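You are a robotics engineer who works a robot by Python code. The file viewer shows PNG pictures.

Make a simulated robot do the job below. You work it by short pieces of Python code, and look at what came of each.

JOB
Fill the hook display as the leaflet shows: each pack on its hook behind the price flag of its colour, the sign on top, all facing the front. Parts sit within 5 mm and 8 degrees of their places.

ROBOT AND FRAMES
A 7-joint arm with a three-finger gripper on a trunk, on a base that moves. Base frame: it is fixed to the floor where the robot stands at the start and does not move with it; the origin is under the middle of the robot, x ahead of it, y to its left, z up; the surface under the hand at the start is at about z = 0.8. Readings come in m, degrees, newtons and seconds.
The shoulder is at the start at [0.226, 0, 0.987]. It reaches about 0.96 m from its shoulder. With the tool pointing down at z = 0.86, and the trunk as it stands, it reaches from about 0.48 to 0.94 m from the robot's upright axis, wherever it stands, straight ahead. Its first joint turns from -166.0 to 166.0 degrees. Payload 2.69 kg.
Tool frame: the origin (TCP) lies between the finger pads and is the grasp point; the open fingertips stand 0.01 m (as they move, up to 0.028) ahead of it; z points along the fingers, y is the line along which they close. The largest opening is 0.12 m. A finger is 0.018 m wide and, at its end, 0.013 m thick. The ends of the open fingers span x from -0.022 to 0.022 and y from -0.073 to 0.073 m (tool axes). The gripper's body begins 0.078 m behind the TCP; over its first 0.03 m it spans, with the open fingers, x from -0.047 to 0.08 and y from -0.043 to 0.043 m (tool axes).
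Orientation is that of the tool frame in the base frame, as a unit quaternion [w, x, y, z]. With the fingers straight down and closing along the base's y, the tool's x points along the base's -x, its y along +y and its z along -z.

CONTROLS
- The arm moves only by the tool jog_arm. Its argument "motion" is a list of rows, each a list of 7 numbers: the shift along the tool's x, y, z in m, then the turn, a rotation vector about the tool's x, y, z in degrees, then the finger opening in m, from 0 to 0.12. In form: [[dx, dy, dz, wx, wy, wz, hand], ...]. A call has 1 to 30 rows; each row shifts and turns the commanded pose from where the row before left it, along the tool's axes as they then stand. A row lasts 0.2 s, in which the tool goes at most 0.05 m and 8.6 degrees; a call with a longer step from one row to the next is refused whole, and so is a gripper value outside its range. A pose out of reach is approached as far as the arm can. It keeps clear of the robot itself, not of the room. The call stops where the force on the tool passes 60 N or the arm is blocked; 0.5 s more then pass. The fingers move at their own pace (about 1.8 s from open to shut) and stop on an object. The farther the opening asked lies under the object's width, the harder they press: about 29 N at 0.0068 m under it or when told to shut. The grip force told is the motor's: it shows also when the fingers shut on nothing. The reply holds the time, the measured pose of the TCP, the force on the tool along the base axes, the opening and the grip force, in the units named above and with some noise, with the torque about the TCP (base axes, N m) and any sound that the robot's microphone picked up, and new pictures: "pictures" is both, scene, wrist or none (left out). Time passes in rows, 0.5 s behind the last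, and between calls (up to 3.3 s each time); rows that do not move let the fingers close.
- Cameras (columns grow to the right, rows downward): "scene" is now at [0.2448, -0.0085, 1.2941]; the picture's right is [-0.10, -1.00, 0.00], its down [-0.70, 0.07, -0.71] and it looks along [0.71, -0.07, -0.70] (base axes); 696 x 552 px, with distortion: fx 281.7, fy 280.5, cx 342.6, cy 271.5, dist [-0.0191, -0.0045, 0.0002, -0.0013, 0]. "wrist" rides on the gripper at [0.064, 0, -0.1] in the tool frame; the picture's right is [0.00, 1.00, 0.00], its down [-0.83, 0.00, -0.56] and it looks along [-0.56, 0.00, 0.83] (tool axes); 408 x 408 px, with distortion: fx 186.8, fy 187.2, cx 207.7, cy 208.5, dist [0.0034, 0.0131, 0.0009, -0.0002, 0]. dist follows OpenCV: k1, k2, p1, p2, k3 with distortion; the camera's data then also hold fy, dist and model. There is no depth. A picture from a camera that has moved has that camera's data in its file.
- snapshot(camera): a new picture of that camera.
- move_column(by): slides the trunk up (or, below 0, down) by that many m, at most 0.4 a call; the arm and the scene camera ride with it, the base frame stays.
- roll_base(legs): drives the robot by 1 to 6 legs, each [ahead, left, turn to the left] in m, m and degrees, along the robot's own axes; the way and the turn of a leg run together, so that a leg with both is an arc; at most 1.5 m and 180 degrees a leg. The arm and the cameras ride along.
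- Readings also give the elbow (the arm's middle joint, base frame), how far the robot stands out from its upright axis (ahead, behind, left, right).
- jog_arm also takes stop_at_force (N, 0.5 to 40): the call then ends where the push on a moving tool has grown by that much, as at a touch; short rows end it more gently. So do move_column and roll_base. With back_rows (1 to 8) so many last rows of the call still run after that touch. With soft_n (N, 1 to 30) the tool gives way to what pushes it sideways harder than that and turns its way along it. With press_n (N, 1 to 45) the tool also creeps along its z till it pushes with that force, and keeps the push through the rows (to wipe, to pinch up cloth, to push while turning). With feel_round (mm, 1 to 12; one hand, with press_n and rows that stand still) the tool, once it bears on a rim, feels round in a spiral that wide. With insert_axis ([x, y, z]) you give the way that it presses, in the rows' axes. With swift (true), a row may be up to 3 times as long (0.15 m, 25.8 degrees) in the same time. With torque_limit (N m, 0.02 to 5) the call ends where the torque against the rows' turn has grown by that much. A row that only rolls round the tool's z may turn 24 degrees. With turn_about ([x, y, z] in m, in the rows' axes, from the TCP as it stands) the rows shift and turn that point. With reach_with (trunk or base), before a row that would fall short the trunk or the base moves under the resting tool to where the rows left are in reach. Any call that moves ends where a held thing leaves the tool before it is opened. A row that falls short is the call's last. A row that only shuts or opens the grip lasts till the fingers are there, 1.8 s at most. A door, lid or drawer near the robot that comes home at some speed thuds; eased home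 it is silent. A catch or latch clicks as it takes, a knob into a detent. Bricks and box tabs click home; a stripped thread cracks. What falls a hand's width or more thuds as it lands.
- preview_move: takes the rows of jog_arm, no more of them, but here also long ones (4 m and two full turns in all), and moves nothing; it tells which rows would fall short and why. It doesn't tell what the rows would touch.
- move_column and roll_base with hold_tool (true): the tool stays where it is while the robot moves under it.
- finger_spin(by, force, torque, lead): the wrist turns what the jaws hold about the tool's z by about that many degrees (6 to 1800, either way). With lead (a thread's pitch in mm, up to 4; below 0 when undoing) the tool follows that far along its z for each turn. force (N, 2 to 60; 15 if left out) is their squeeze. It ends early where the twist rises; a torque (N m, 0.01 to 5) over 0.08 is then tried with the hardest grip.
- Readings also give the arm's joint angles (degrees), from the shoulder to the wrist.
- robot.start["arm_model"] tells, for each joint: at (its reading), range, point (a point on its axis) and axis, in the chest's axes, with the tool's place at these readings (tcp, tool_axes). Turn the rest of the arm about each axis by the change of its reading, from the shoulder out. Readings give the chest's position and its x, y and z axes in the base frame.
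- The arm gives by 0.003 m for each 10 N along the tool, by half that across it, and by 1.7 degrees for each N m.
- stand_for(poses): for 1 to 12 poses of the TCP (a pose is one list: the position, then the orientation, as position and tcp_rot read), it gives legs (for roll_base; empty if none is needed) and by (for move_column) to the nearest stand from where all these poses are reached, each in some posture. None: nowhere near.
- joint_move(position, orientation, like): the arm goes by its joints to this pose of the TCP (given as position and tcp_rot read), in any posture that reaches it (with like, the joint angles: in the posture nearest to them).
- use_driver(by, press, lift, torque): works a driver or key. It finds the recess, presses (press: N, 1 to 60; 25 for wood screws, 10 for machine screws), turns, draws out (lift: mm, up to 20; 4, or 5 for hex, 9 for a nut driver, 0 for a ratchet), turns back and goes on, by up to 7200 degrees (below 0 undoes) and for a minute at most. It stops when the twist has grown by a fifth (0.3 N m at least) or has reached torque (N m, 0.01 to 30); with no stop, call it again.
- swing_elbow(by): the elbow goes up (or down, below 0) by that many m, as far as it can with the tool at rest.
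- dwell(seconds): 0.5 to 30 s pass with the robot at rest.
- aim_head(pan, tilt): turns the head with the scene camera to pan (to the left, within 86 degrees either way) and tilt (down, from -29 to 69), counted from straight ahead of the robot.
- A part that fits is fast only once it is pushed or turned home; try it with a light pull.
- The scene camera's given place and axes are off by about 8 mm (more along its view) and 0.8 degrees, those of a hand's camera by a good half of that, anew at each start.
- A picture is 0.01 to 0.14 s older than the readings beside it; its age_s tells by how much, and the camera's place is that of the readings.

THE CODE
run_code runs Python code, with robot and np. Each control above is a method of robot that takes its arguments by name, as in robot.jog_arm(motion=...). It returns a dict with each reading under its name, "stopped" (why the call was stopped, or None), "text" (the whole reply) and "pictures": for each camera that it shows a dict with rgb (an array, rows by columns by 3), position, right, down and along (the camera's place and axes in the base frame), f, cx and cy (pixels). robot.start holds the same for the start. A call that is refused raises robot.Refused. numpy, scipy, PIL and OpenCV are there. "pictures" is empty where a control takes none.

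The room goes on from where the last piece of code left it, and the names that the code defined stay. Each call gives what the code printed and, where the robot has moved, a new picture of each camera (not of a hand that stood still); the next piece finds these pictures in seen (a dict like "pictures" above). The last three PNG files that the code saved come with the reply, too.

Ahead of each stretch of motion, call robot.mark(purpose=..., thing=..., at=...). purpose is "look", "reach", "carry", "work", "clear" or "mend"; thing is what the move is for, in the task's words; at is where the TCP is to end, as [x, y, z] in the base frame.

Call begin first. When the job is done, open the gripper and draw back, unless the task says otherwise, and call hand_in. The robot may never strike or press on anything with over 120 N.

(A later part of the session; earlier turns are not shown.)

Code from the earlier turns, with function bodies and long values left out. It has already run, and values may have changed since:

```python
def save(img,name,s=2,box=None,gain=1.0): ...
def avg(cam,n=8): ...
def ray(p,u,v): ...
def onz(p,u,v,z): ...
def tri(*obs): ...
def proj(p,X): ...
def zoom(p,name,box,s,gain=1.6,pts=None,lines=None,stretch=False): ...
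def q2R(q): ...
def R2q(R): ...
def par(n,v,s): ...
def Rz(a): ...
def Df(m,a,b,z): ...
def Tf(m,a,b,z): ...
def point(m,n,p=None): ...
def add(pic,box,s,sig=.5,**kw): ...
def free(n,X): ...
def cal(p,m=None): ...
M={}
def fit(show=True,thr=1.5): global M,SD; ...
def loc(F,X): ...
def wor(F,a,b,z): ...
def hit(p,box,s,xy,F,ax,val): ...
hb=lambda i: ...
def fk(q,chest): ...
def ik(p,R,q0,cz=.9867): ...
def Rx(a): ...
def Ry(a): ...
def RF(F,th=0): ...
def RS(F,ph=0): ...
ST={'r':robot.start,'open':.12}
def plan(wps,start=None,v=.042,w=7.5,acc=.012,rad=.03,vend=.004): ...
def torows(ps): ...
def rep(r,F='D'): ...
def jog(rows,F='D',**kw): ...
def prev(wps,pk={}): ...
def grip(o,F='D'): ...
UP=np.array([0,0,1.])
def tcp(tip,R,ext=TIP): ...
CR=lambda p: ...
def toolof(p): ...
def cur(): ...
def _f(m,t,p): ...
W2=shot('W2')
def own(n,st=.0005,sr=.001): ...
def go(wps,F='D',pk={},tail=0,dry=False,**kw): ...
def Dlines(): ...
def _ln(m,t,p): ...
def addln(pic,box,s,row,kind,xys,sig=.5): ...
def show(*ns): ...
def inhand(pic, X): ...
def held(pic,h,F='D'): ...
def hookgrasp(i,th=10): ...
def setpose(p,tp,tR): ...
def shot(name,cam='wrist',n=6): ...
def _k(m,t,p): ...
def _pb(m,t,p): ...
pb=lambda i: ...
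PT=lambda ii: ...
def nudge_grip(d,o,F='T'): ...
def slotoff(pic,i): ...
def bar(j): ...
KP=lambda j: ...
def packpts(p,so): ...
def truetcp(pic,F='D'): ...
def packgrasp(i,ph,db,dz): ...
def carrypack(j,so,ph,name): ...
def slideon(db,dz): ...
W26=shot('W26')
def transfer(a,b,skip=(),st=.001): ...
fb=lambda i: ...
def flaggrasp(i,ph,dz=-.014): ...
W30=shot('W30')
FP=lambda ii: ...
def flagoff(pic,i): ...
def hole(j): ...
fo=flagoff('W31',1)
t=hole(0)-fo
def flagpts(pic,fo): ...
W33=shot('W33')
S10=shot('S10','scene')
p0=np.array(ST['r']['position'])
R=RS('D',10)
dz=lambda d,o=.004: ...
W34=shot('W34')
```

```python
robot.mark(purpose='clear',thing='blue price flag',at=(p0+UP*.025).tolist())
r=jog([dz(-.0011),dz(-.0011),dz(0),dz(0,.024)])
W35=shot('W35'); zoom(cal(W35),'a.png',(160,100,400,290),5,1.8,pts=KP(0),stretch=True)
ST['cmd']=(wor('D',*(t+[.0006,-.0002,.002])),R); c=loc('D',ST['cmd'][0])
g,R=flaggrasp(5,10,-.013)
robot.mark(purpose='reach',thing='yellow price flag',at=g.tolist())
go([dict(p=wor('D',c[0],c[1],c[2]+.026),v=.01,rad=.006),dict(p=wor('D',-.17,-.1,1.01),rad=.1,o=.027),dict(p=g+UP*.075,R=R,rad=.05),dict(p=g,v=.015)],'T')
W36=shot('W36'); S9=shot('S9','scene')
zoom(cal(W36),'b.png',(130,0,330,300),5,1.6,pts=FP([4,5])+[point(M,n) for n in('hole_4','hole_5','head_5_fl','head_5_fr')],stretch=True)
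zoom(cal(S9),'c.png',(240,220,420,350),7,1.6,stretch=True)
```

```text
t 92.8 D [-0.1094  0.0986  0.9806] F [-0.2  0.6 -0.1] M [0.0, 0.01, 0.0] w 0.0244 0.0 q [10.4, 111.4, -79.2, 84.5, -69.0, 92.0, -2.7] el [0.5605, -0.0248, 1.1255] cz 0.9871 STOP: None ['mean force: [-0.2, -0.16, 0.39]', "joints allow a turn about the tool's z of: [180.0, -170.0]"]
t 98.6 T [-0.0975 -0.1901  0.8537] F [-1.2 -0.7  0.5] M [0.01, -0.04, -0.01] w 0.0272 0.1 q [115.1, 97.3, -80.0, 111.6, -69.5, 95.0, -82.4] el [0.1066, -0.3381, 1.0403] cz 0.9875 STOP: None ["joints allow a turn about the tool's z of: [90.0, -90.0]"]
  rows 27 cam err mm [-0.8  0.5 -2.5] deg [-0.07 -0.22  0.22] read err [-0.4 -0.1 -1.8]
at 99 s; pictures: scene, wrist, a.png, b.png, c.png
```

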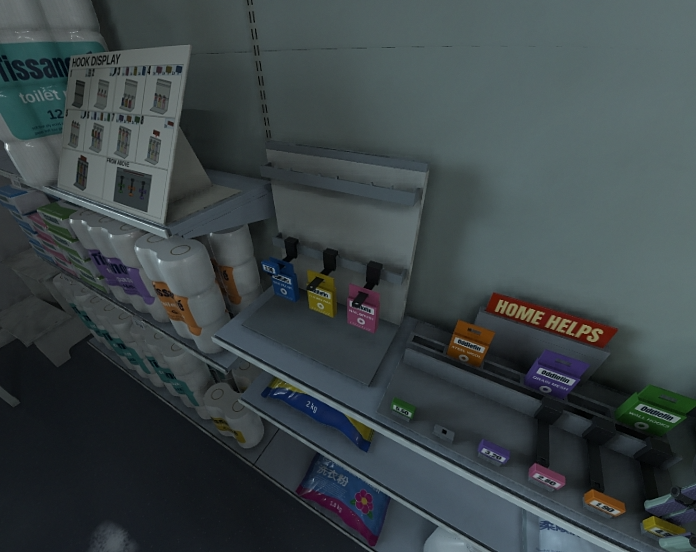

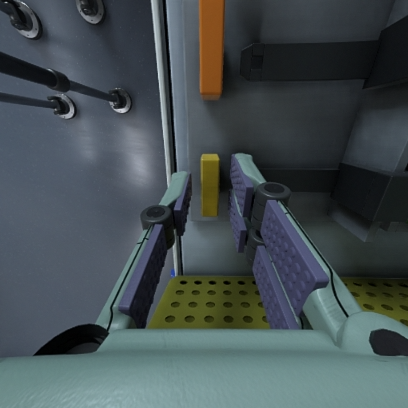

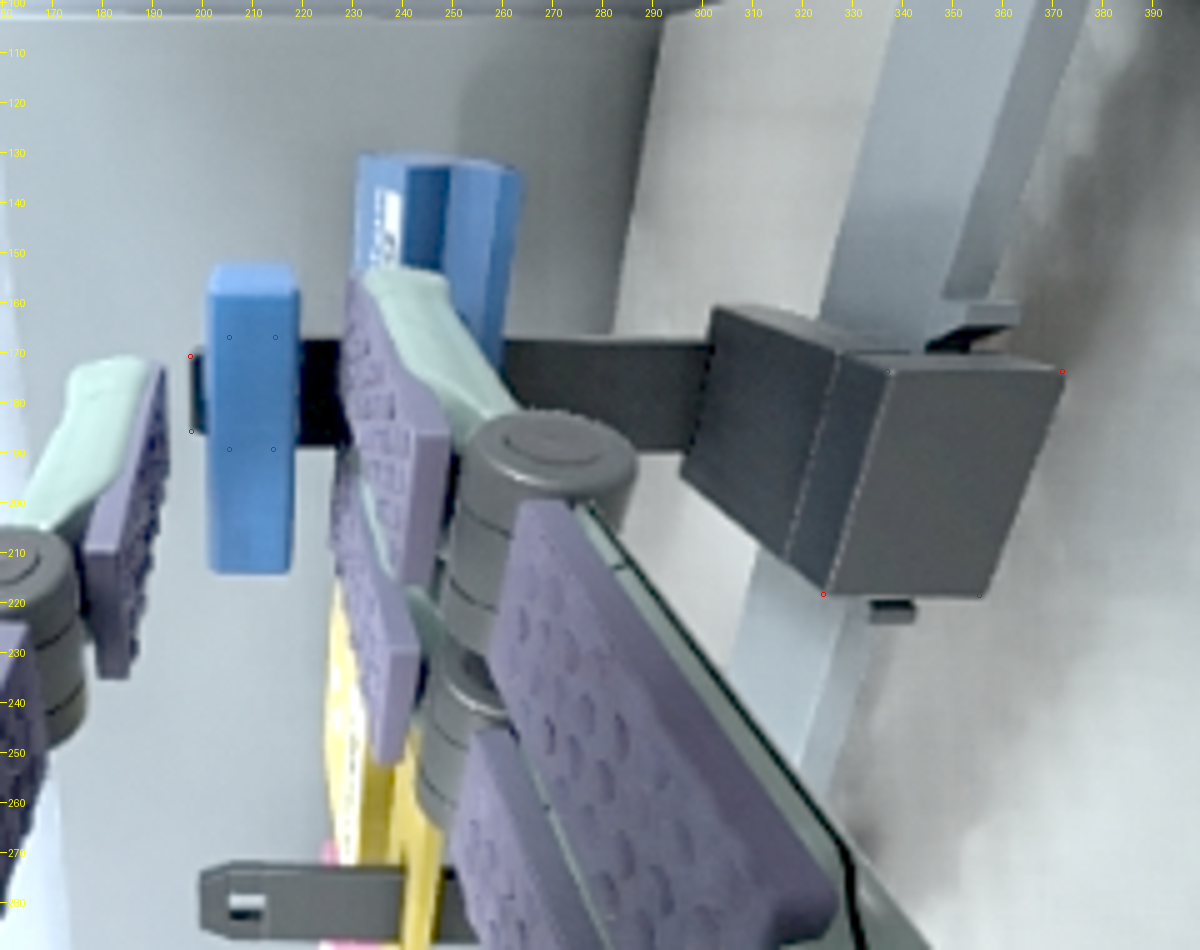

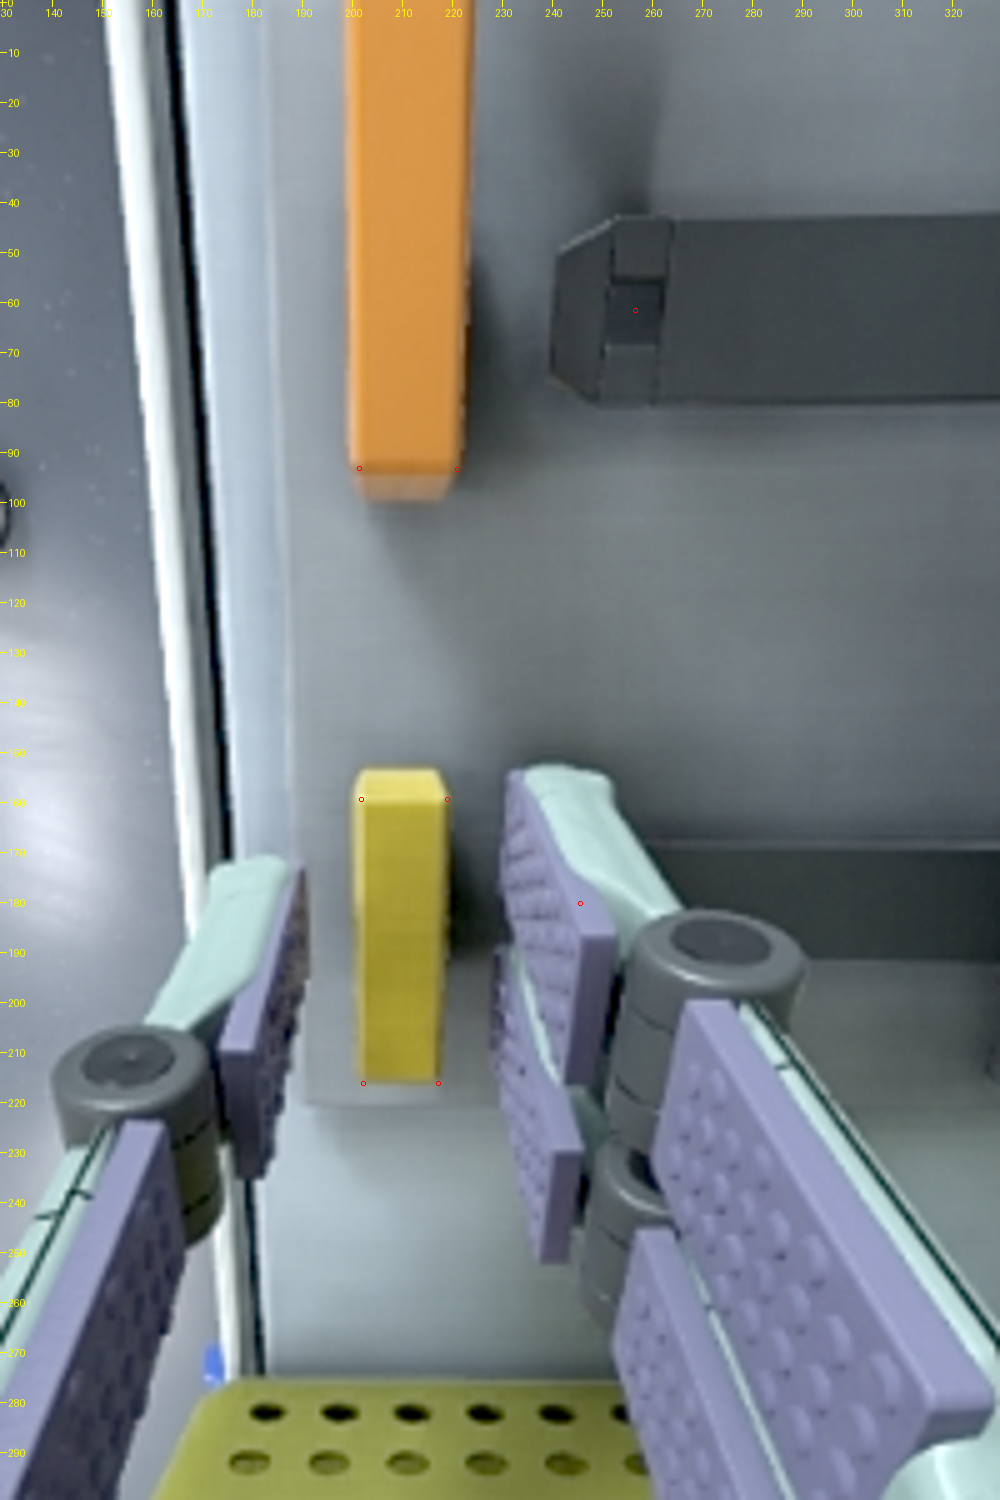

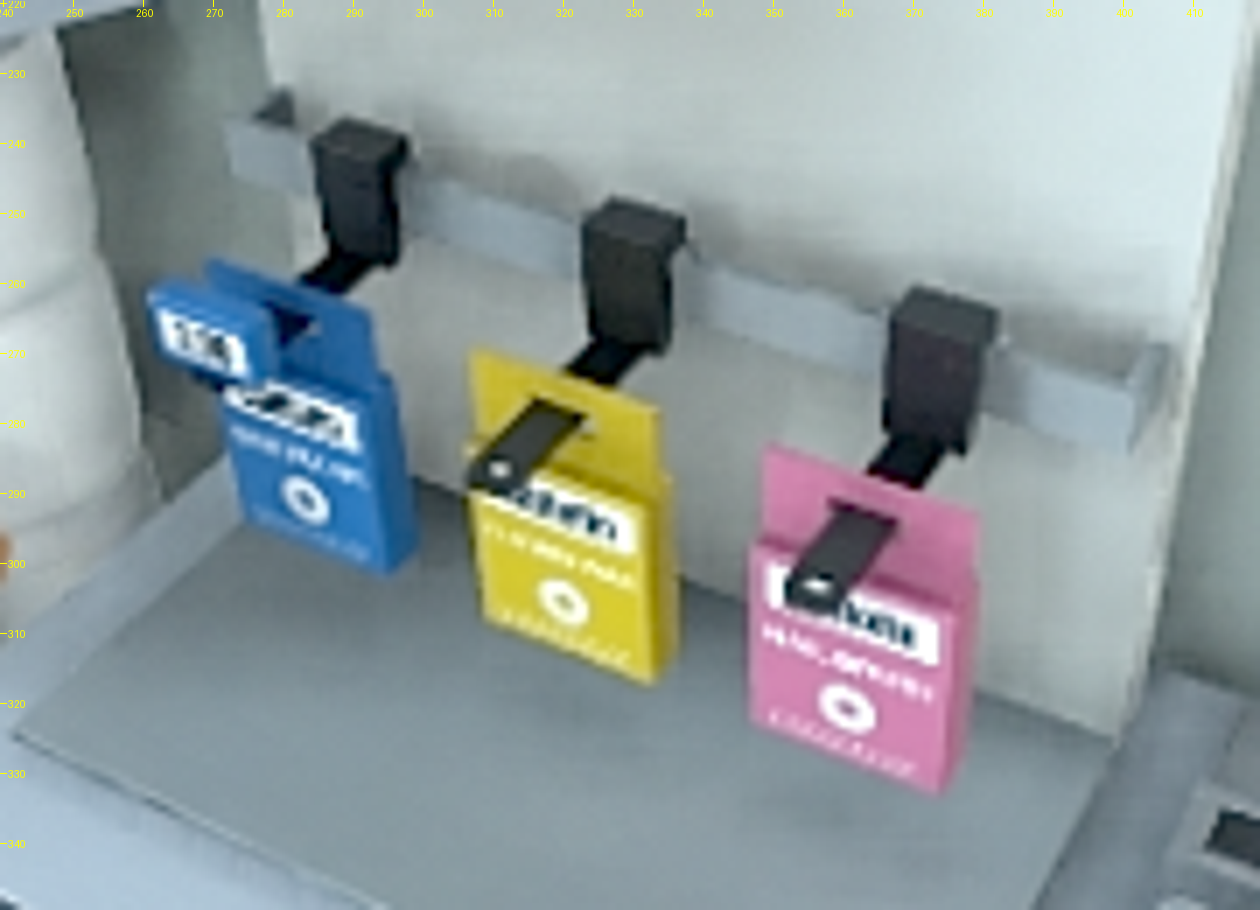

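```python
own('W36',.001,.0012)
add('W36',(130,0),5,flag_4_fr=(355,471),flag_4_br=(458,471),flag_5_fl=(357,801),flag_5_bl=(447,801),flag_5_fr=(360,1082),flag_5_br=(438,1082),hole_4=(634,313))
r=grip(.004,'T'); assert .010<r['gripper_width']<.014
fit(False,2.7)
fo=flagoff('W36',5); t=hole(1)-fo; print(fo,hole(1),t)
g=ST['cmd'][0]; R=RS('D',10)
robot.mark(purpose='carry',thing='yellow price flag',at=wor('D',*t).tolist())
go([dict(p=g+UP*.07,v=.02,rad=.04),dict(p=wor('D',-.16,-.2,1.015),R=R,rad=.1),dict(p=wor('D',*(t+[0,0,.042])),rad=.02),dict(p=wor('D',*(t+[.0008,0,.02])),v=.01)])
W37=shot('W37')
print(truetcp('W37')+fo,hole(1))
zoom(cal(W37),'a.png',(160,110,380,290),7,1.8,pts=KP(2)+KP(1)+flagpts('W37',fo),stretch=True)
```

```text
t 99.6 T [-0.0974 -0.1901  0.8535] F [0.3 0.8 0.8] M [0.03, 0.03, 0.02] w 0.0119 19.0 q [115.1, 97.3, -80.1, 111.6, -69.5, 95.0, -82.4] el [0.1066, -0.3381, 1.0403] cz 0.9875 STOP: None ['mean force: [-0.19, -0.09, -0.15]', "joints allow a turn about the tool's z of: [90.0, -90.0]"]
rms 0.46955787214830347
   W0 fin_S_bm [2.2 2.4]
[ 0.      0.005  -0.0357] [-0.1092 -0.0007  0.9413] [-0.1092 -0.0057  0.9769]
t 104.7 D [-0.1104 -0.0059  0.9959] F [ 0.3  1.  -0.2] M [-0.01, -0.01, -0.01] w 0.0119 19.3 q [26.9, 110.0, -70.9, 97.8, -66.4, 95.0, -3.6] el [0.5392, -0.1214, 1.1186] cz 0.9874 STOP: None ["joints allow a turn about the tool's z of: [180.0, -170.0]"]
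  rows 23 cam err mm [-1.2  1.  -1.8] deg [ 0.06 -0.28  0.12] read err [-1.9 -0.2 -1. ]
[-0.1101 -0.0008  0.96  ] [-0.1092 -0.0007  0.9413]
at 105 s; pictures: scene, wrist, a.png
```

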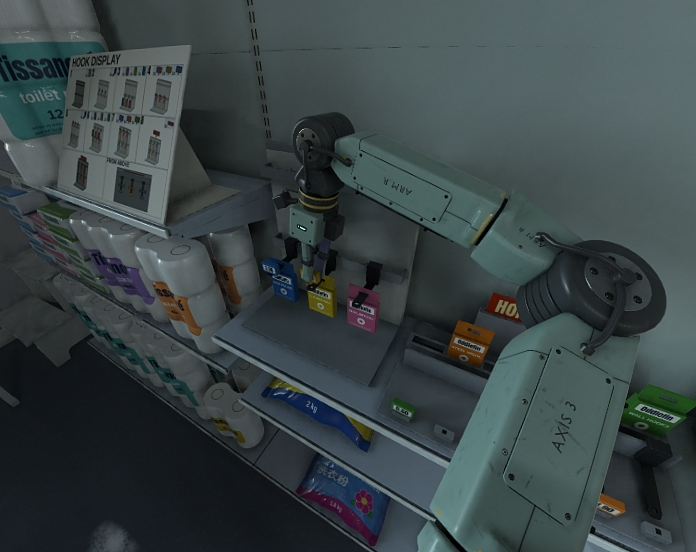

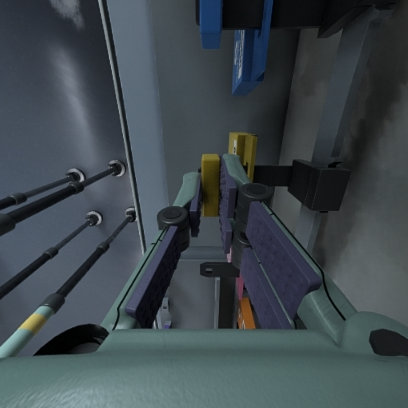

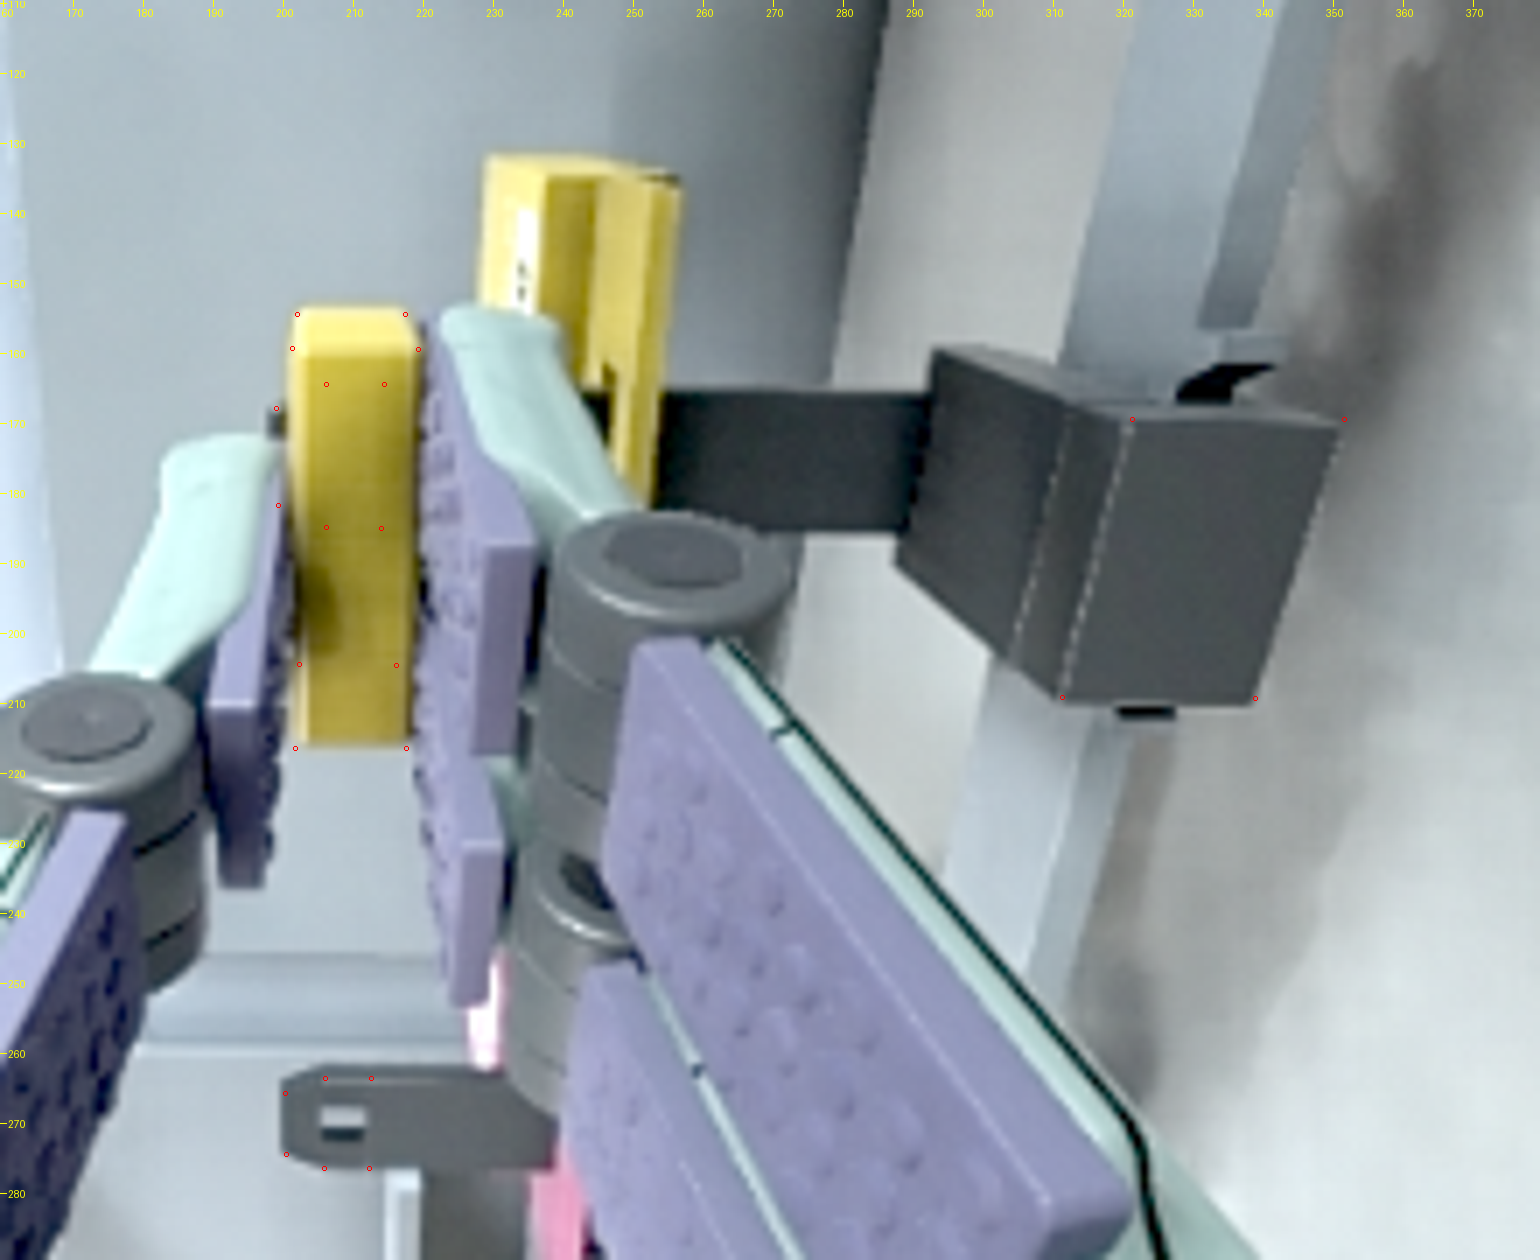

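```python
def pressflag(da,db,name,R):
    c=loc('D',ST['cmd'][0]); e=np.array([c[0]+da,c[1]+db,t[2]-.001])
    robot.mark(purpose='work',thing=name,at=wor('D',*e).tolist())
    r=go([dict(p=wor('D',e[0],e[1],c[2]-.004),rad=.001),dict(p=wor('D',*e))],pk=dict(v=.002,vend=.002),stop_at_force=3,tail=2)
    ST['cmd']=(wor('D',e[0],e[1],r['position'][2]-.0005),R)
    return r
r=pressflag(.0001,-.0006,'yellow price flag',R)
W38=shot('W38'); print(truetcp('W38')+fo,hole(1))
zoom(cal(W38),'a.png',(160,110,400,290),5,1.8,pts=KP(1)+flagpts('W38',fo),stretch=True)
assert 'snap' in r['text']
r=jog([dz(.0013)]*2+[dz(0)]*3)
W39=shot('W39'); zoom(cal(W39),'b.png',(160,110,400,290),5,1.8,pts=KP(1),stretch=True)
```

```text
t 107.5 D [-0.1083 -0.0055  0.9788] F [-2.1 -0.8  1.8] M [-0.06, -0.01, -0.04] w 0.0119 18.7 q [27.3, 108.7, -72.2, 99.4, -67.6, 93.5, -3.3] el [0.5399, -0.1266, 1.1144] cz 0.9874 STOP: stopped in row 12: the force on the tool changed by as much as was asked; the commanded pose now lies on the row's line, as far along as the tool got ["joints allow a turn about the tool's z of: [180.0, -170.0]", 'heard: snap', "stopped in row 12: the force on the tool changed by as much as was asked; the commanded pose now lies on the row's line, as far along as the tool got"]
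  rows 13 cam err mm [-1.5  1.3  1.3] deg [-0.09 -0.32  0.09] read err [0.  0.8 2.9]
[-0.1088 -0.0006  0.9426] [-0.1092 -0.0007  0.9413]
t 108.6 D [-0.1105 -0.0038  0.9801] F [-2.7 -0.3 -0.2] M [-0.03, 0.03, 0.01] w 0.0119 18.5 q [27.0, 108.9, -72.0, 99.0, -67.4, 93.7, -3.4] el [0.5408, -0.1201, 1.114] cz 0.9874 STOP: None ['mean force: [-2.79, -0.02, 0.01]', "joints allow a turn about the tool's z of: [180.0, -170.0]"]
at 109 s; pictures: scene, wrist, a.png, b.png
```

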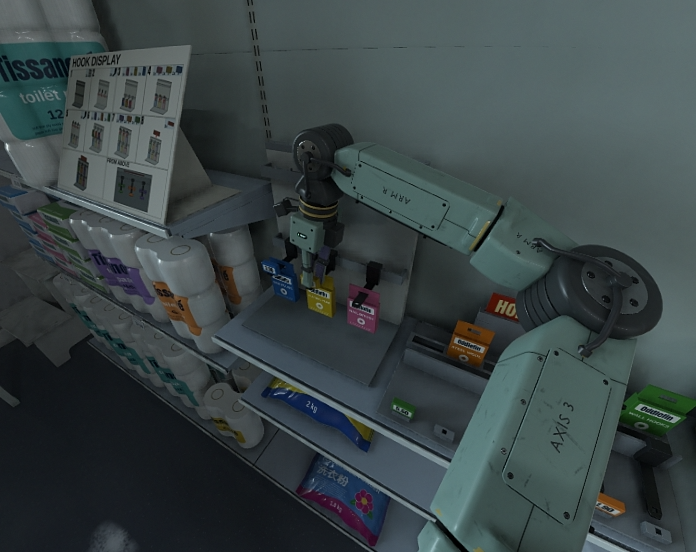

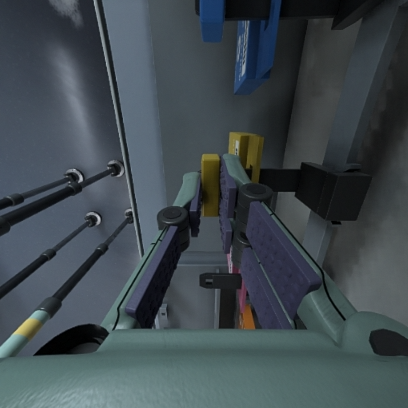

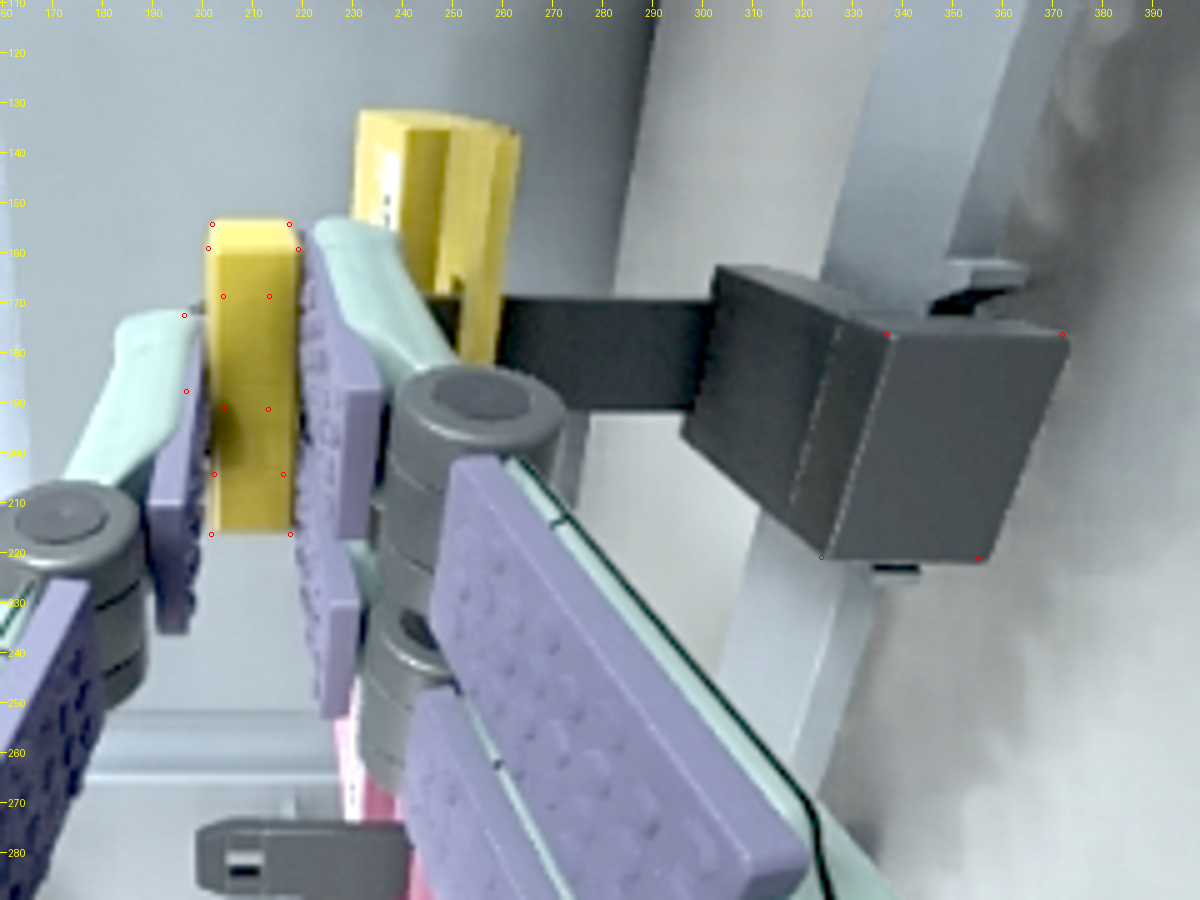

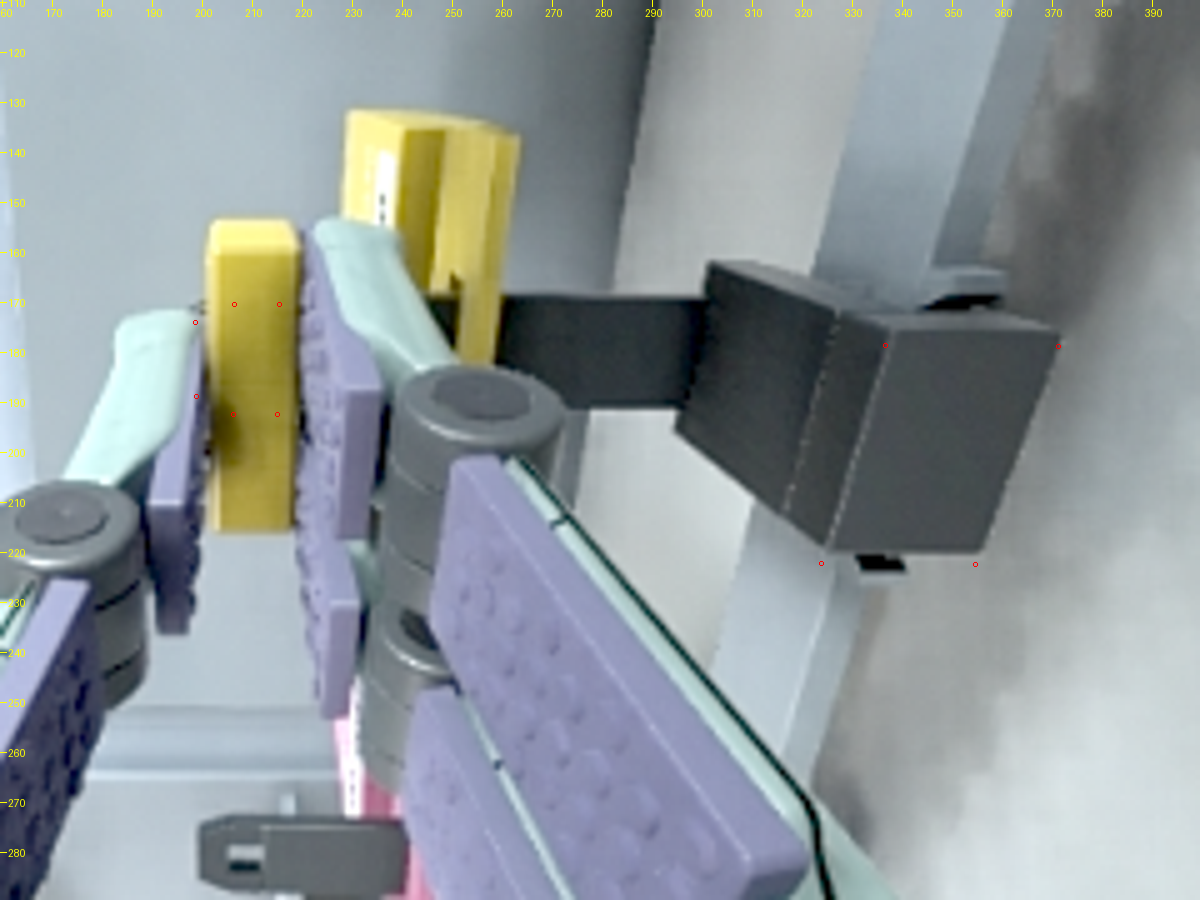

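```python
c=loc('D',ST['cmd'][0])
robot.mark(purpose='clear',thing='yellow price flag',at=wor('D',*(c+[0,0,.026])).tolist())
r=jog([dz(-.001),dz(-.001),dz(0),dz(0,.024)]); c[2]+=.0003; ST['cmd']=(wor('D',*c),R)
W40=shot('W40'); zoom(cal(W40),'a.png',(160,100,400,290),5,1.8,pts=KP(1),stretch=True)
g,Rg=flaggrasp(3,10,-.013)
robot.mark(purpose='reach',thing='pink price flag',at=g.tolist())
go([dict(p=wor('D',c[0],c[1],c[2]+.026),v=.01,rad=.006),dict(p=wor('D',-.165,-.17,1.005),rad=.1,o=.027),dict(p=g+UP*.075,R=Rg,rad=.05),dict(p=g,v=.015)],'T')
W41=shot('W41'); e=truetcp('W41','T')-loc('T',g); print(e); assert np.abs(e).max()<.003
zoom(cal(W41),'b.png',(170,40,290,300),5,1.6,pts=FP([2,3,4]),stretch=True)
r=nudge_grip([-e[0]-.0005,0,0],.004) if abs(e[0]+.0005)>.001 else grip(.004,'T')
assert .010<r['gripper_width']<.014
W42=shot('W42'); fo=flagoff('W42',3); t=hole(2)-fo; print(fo,hole(2),t)
g=ST['cmd'][0]
robot.mark(purpose='carry',thing='pink price flag',at=wor('D',*t).tolist())
go([dict(p=g+UP*.07,v=.02,rad=.04),dict(p=wor('D',-.16,-.24,1.01),R=R,rad=.1),dict(p=wor('D',*(t+[0,0,.042])),rad=.02),dict(p=wor('D',*(t+[.0005,0,.02])),v=.01)])
W43=shot('W43')
print(truetcp('W43')+fo,hole(2))
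zoom(cal(W43),'c.png',(160,110,380,290),7,1.8,pts=KP(2)+flagpts('W43',fo),stretch=True)
```

```text
t 109.9 D [-0.1076 -0.0053  0.9791] F [0.  0.5 0. ] M [0.0, -0.01, 0.0] w 0.0243 0.1 q [27.1, 108.8, -72.1, 99.1, -67.6, 93.6, -3.6] el [0.5405, -0.1255, 1.1125] cz 0.9874 STOP: None ['mean force: [-1.69, 0.2, 0.26]', "joints allow a turn about the tool's z of: [180.0, -170.0]"]
t 114.7 T [-0.0979 -0.0403  0.8564] F [-0.9 -0.3 -0.6] M [0.0, -0.01, 0.01] w 0.027 0.1 q [107.5, 91.6, -73.2, 130.5, -69.4, 95.9, -55.5] el [0.1495, -0.3553, 1.0045] cz 0.9876 STOP: None ["joints allow a turn about the tool's z of: [110.0, -120.0]"]
  rows 21 cam err mm [-2.6  0.8  0.1] deg [-0.03 -0.2   0.27] read err [-0.8  1.8  1. ]
[-0.0014  0.0012  0.0007]
t 115.7 T [-0.0979 -0.0404  0.8563] F [-1.2  0.1 -0.3] M [0.0, -0.03, -0.03] w 0.012 18.5 q [107.5, 91.6, -73.2, 130.5, -69.4, 95.9, -55.5] el [0.1495, -0.3553, 1.0045] cz 0.9876 STOP: None ['mean force: [0.17, -0.01, -0.15]', "joints allow a turn about the tool's z of: [110.0, -120.0]"]
[ 0.      0.0039 -0.038 ] [-0.1092 -0.1052  0.9413] [-0.1092 -0.1091  0.9793]
t 119.5 D [-0.107  -0.1085  0.9997] F [-0.3 -0.3  0.2] M [0.0, 0.01, -0.03] w 0.012 18.8 q [45.0, 112.1, -68.1, 106.8, -60.0, 93.0, -11.6] el [0.4808, -0.2071, 1.1317] cz 0.9878 STOP: None ["joints allow a turn about the tool's z of: [190.0, -170.0]"]
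  rows 17 cam err mm [1.  0.7 0.5] deg [-0.03 -0.2   0.4 ] read err [1.7 0.6 0.4]
[-0.1072 -0.1049  0.9617] [-0.1092 -0.1052  0.9413]
at 120 s; pictures: scene, wrist, a.png, b.png, c.png
```

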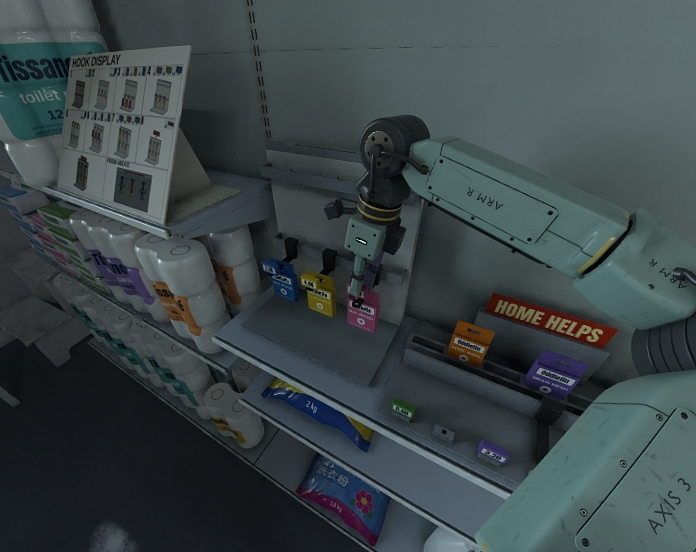

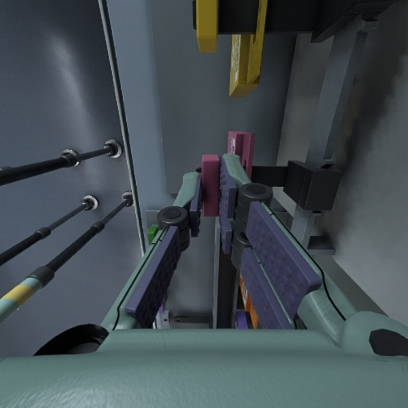

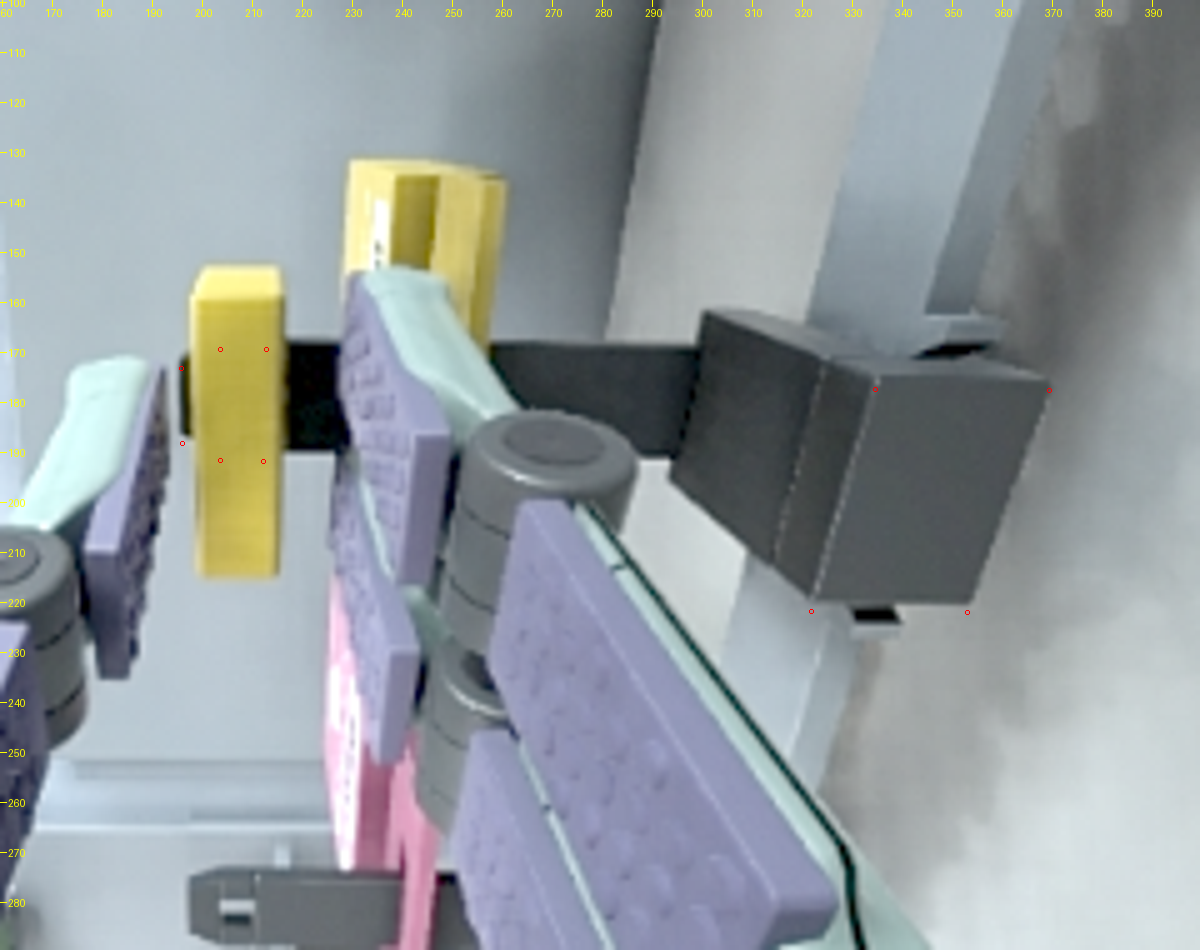

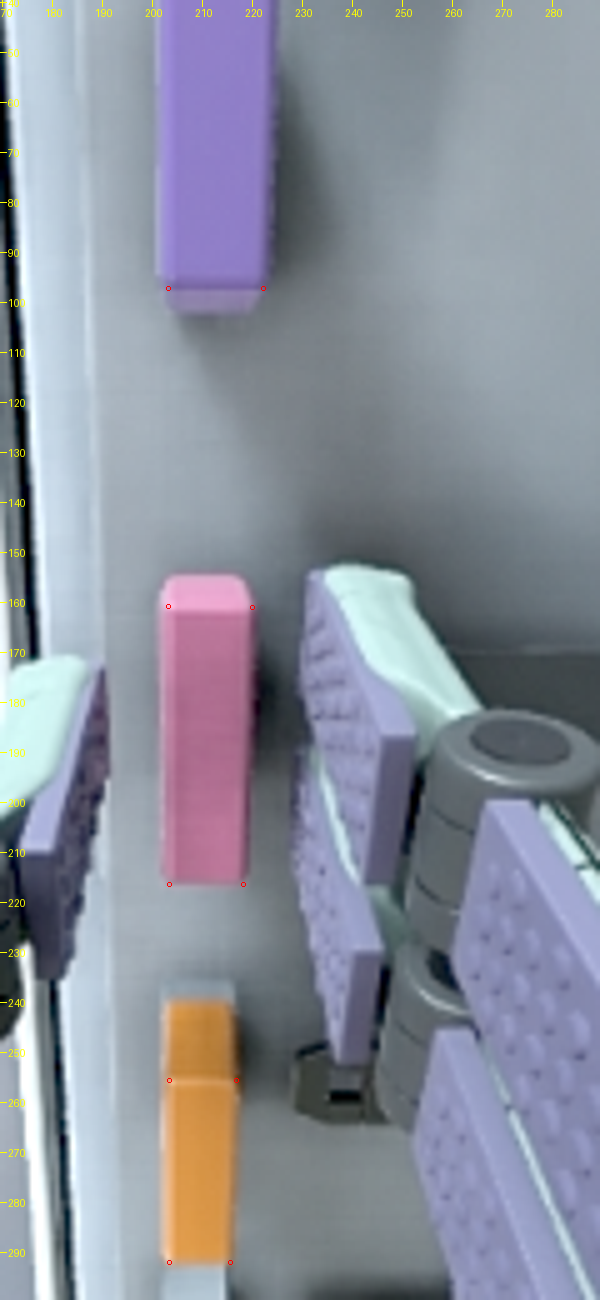

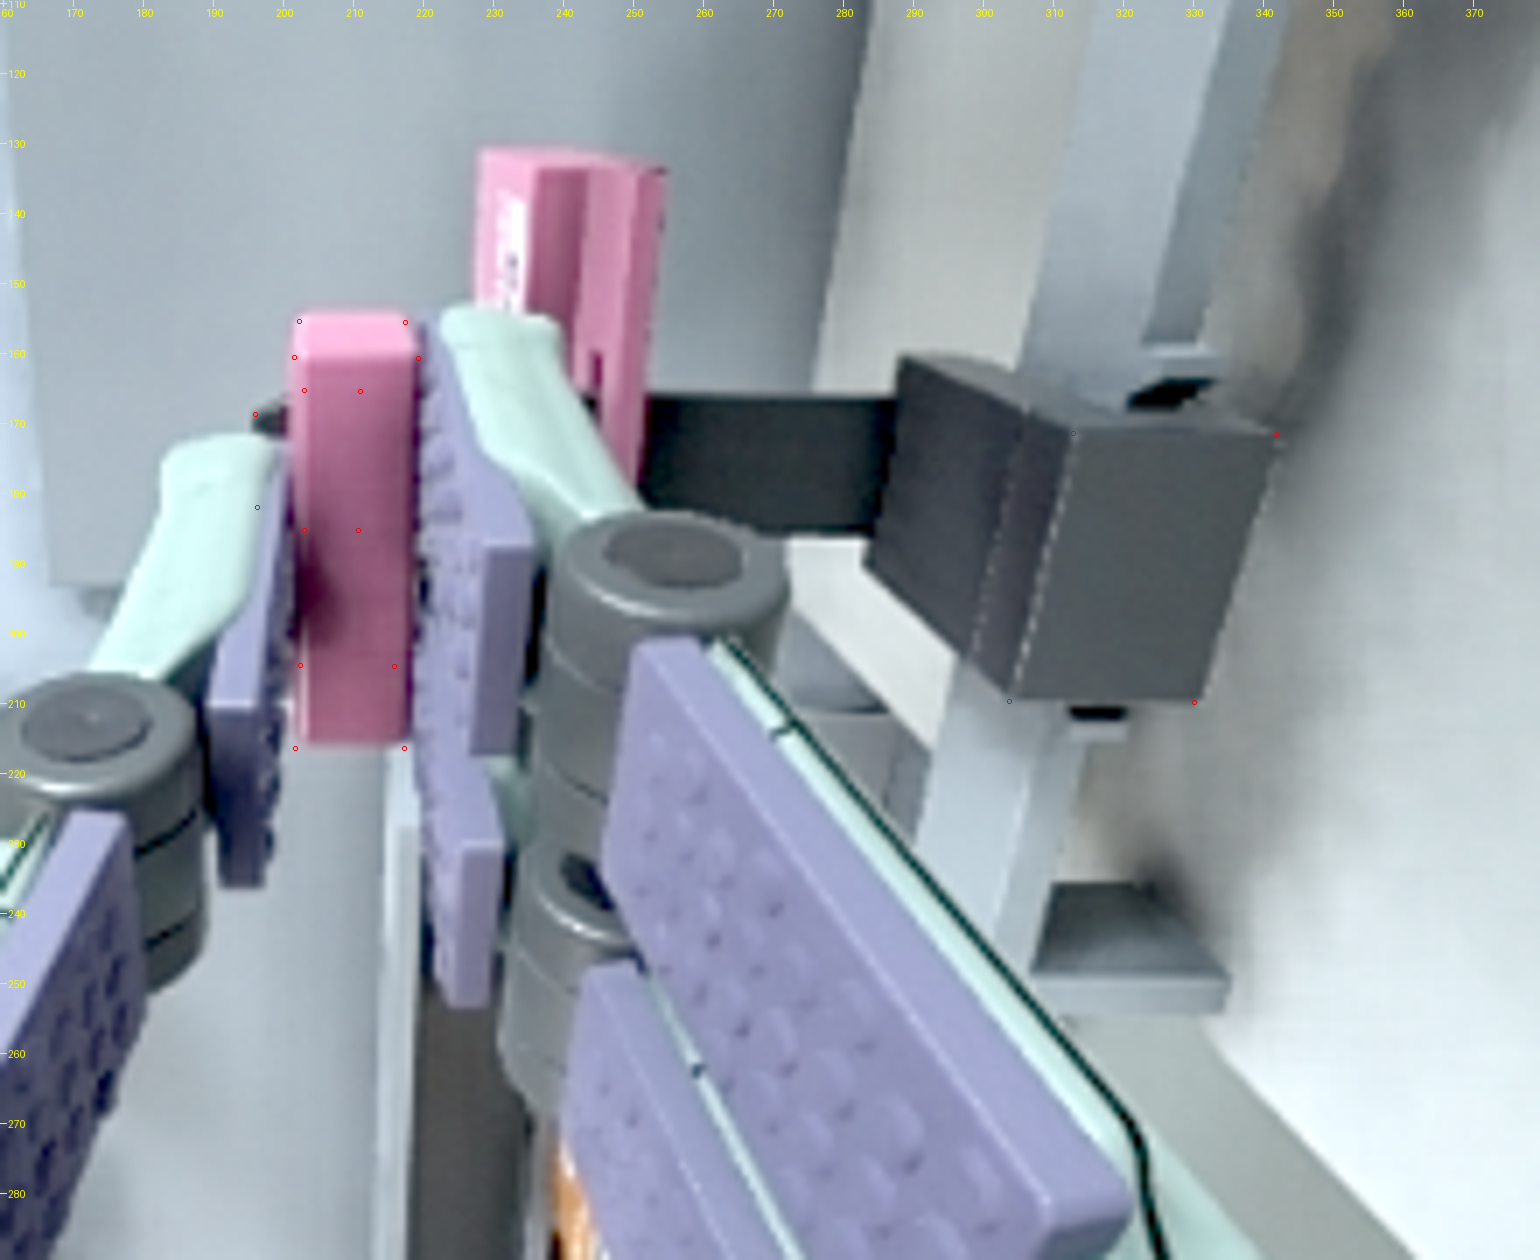

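```python
c=loc('D',ST['cmd'][0])
go([dict(p=wor('D',*(c+[-.0018,-.0009,-.005])))],pk=dict(v=.003),tail=1)
W44=shot('W44')
print(truetcp('W44')+fo,hole(2))
zoom(cal(W44),'c.png',(160,120,360,240),7,1.8,pts=KP(2)+flagpts('W44',fo),stretch=True)
```

```text
t 120.2 D [-0.1113 -0.1085  0.9941] F [ 0.4  1.1 -0.6] M [0.01, 0.0, 0.0] w 0.012 18.9 q [45.3, 111.8, -68.2, 108.0, -60.2, 92.4, -11.0] el [0.4803, -0.2104, 1.1332] cz 0.9878 STOP: None ["joints allow a turn about the tool's z of: [190.0, -170.0]"]
  rows 3 cam err mm [-0.5  1.8  0.2] deg [ 0.01 -0.3   0.19] read err [-0.7  1.5 -0.2]
[-0.1112 -0.1048  0.9562] [-0.1092 -0.1052  0.9413]
at 120 s; pictures: scene, wrist, c.png
```

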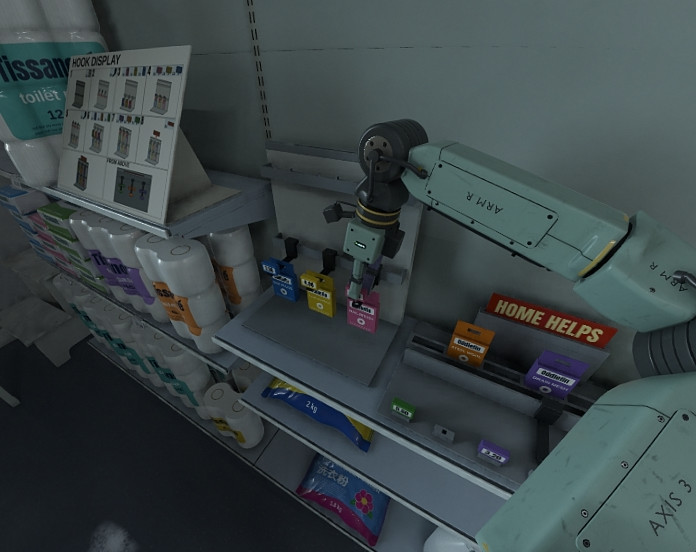

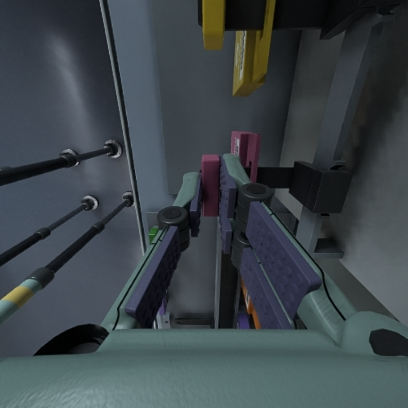

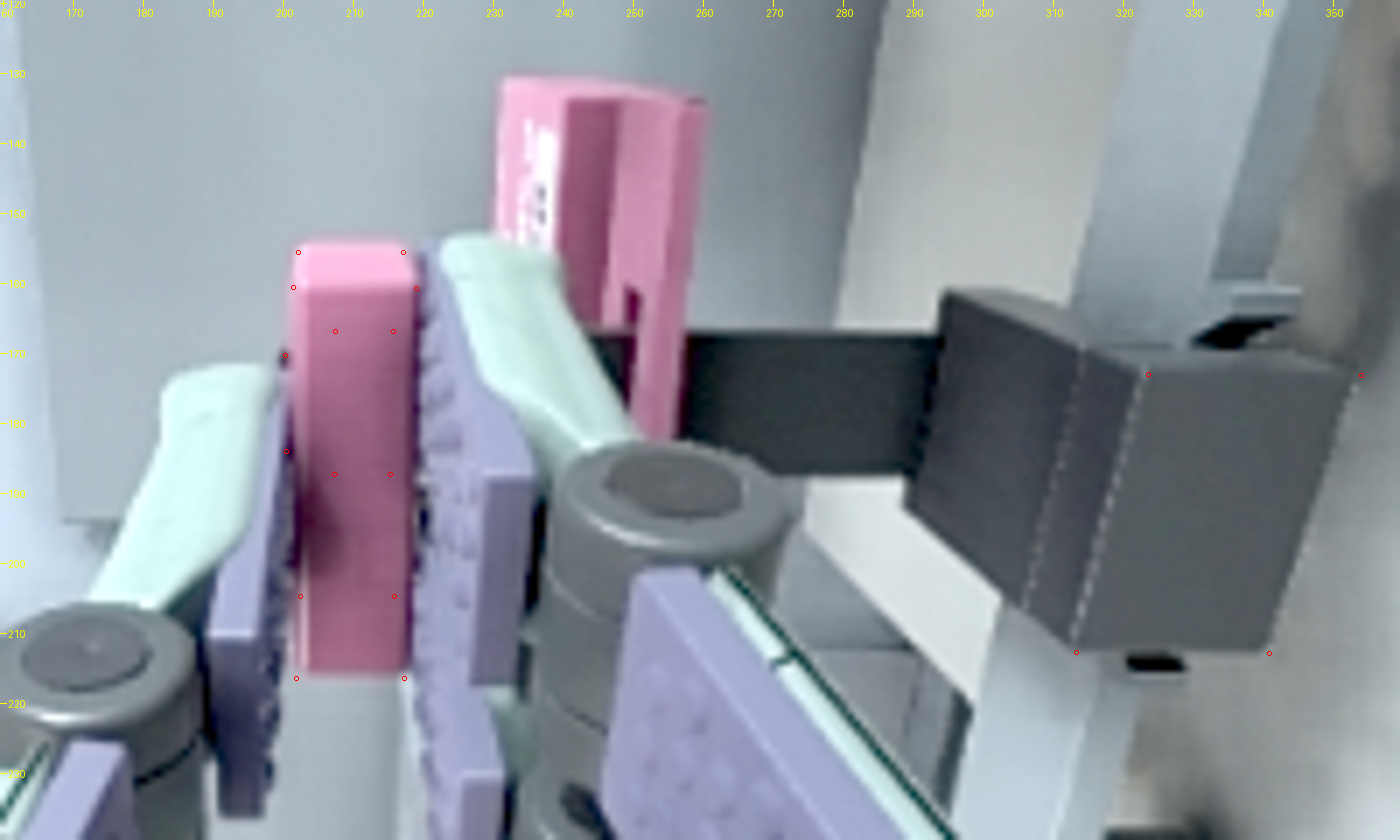

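```python
r=pressflag(.0012,-.0003,'pink price flag',R)
W45=shot('W45'); print(truetcp('W45')+fo,hole(2))
zoom(cal(W45),'a.png',(160,110,400,290),5,1.8,pts=KP(2)+flagpts('W45',fo),stretch=True)
assert 'snap' in r['text']
r=jog([dz(.0013)]*2+[dz(0)]*3)
W46=shot('W46'); zoom(cal(W46),'b.png',(160,110,400,290),5,1.8,pts=KP(2),stretch=True)
```

```text
t 122.8 D [-0.1103 -0.1095  0.98  ] F [-0.  -0.6  0.9] M [-0.07, -0.02, 0.0] w 0.012 19.4 q [45.6, 110.9, -69.4, 109.3, -61.5, 91.2, -10.8] el [0.4805, -0.2121, 1.128] cz 0.9878 STOP: stopped in row 11: the force on the tool changed by as much as was asked; the commanded pose now lies on the row's line, as far along as the tool got ['mean force: [0.48, -1.18, 2.64]', "joints allow a turn about the tool's z of: [190.0, -170.0]", 'heard: snap', "stopped in row 11: the force on the tool changed by as much as was asked; the commanded pose now lies on the row's line, as far along as the tool got"]
  rows 11 cam err mm [-1.1  2.1  2. ] deg [-0.05 -0.43  0.27] read err [-0.9  0.8  1.7]
[-0.1103 -0.1055  0.942 ] [-0.1092 -0.1052  0.9413]
t 123.9 D [-0.1107 -0.1079  0.9823] F [-2.6 -1.7 -1.1] M [0.0, 0.07, -0.09] w 0.012 18.9 q [45.3, 111.0, -69.4, 108.8, -61.1, 91.5, -10.7] el [0.4812, -0.2115, 1.1287] cz 0.9878 STOP: None ['mean force: [-2.53, -1.03, -0.33]', "joints allow a turn about the tool's z of: [190.0, -170.0]"]
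at 124 s; pictures: scene, wrist, a.png, b.png
```

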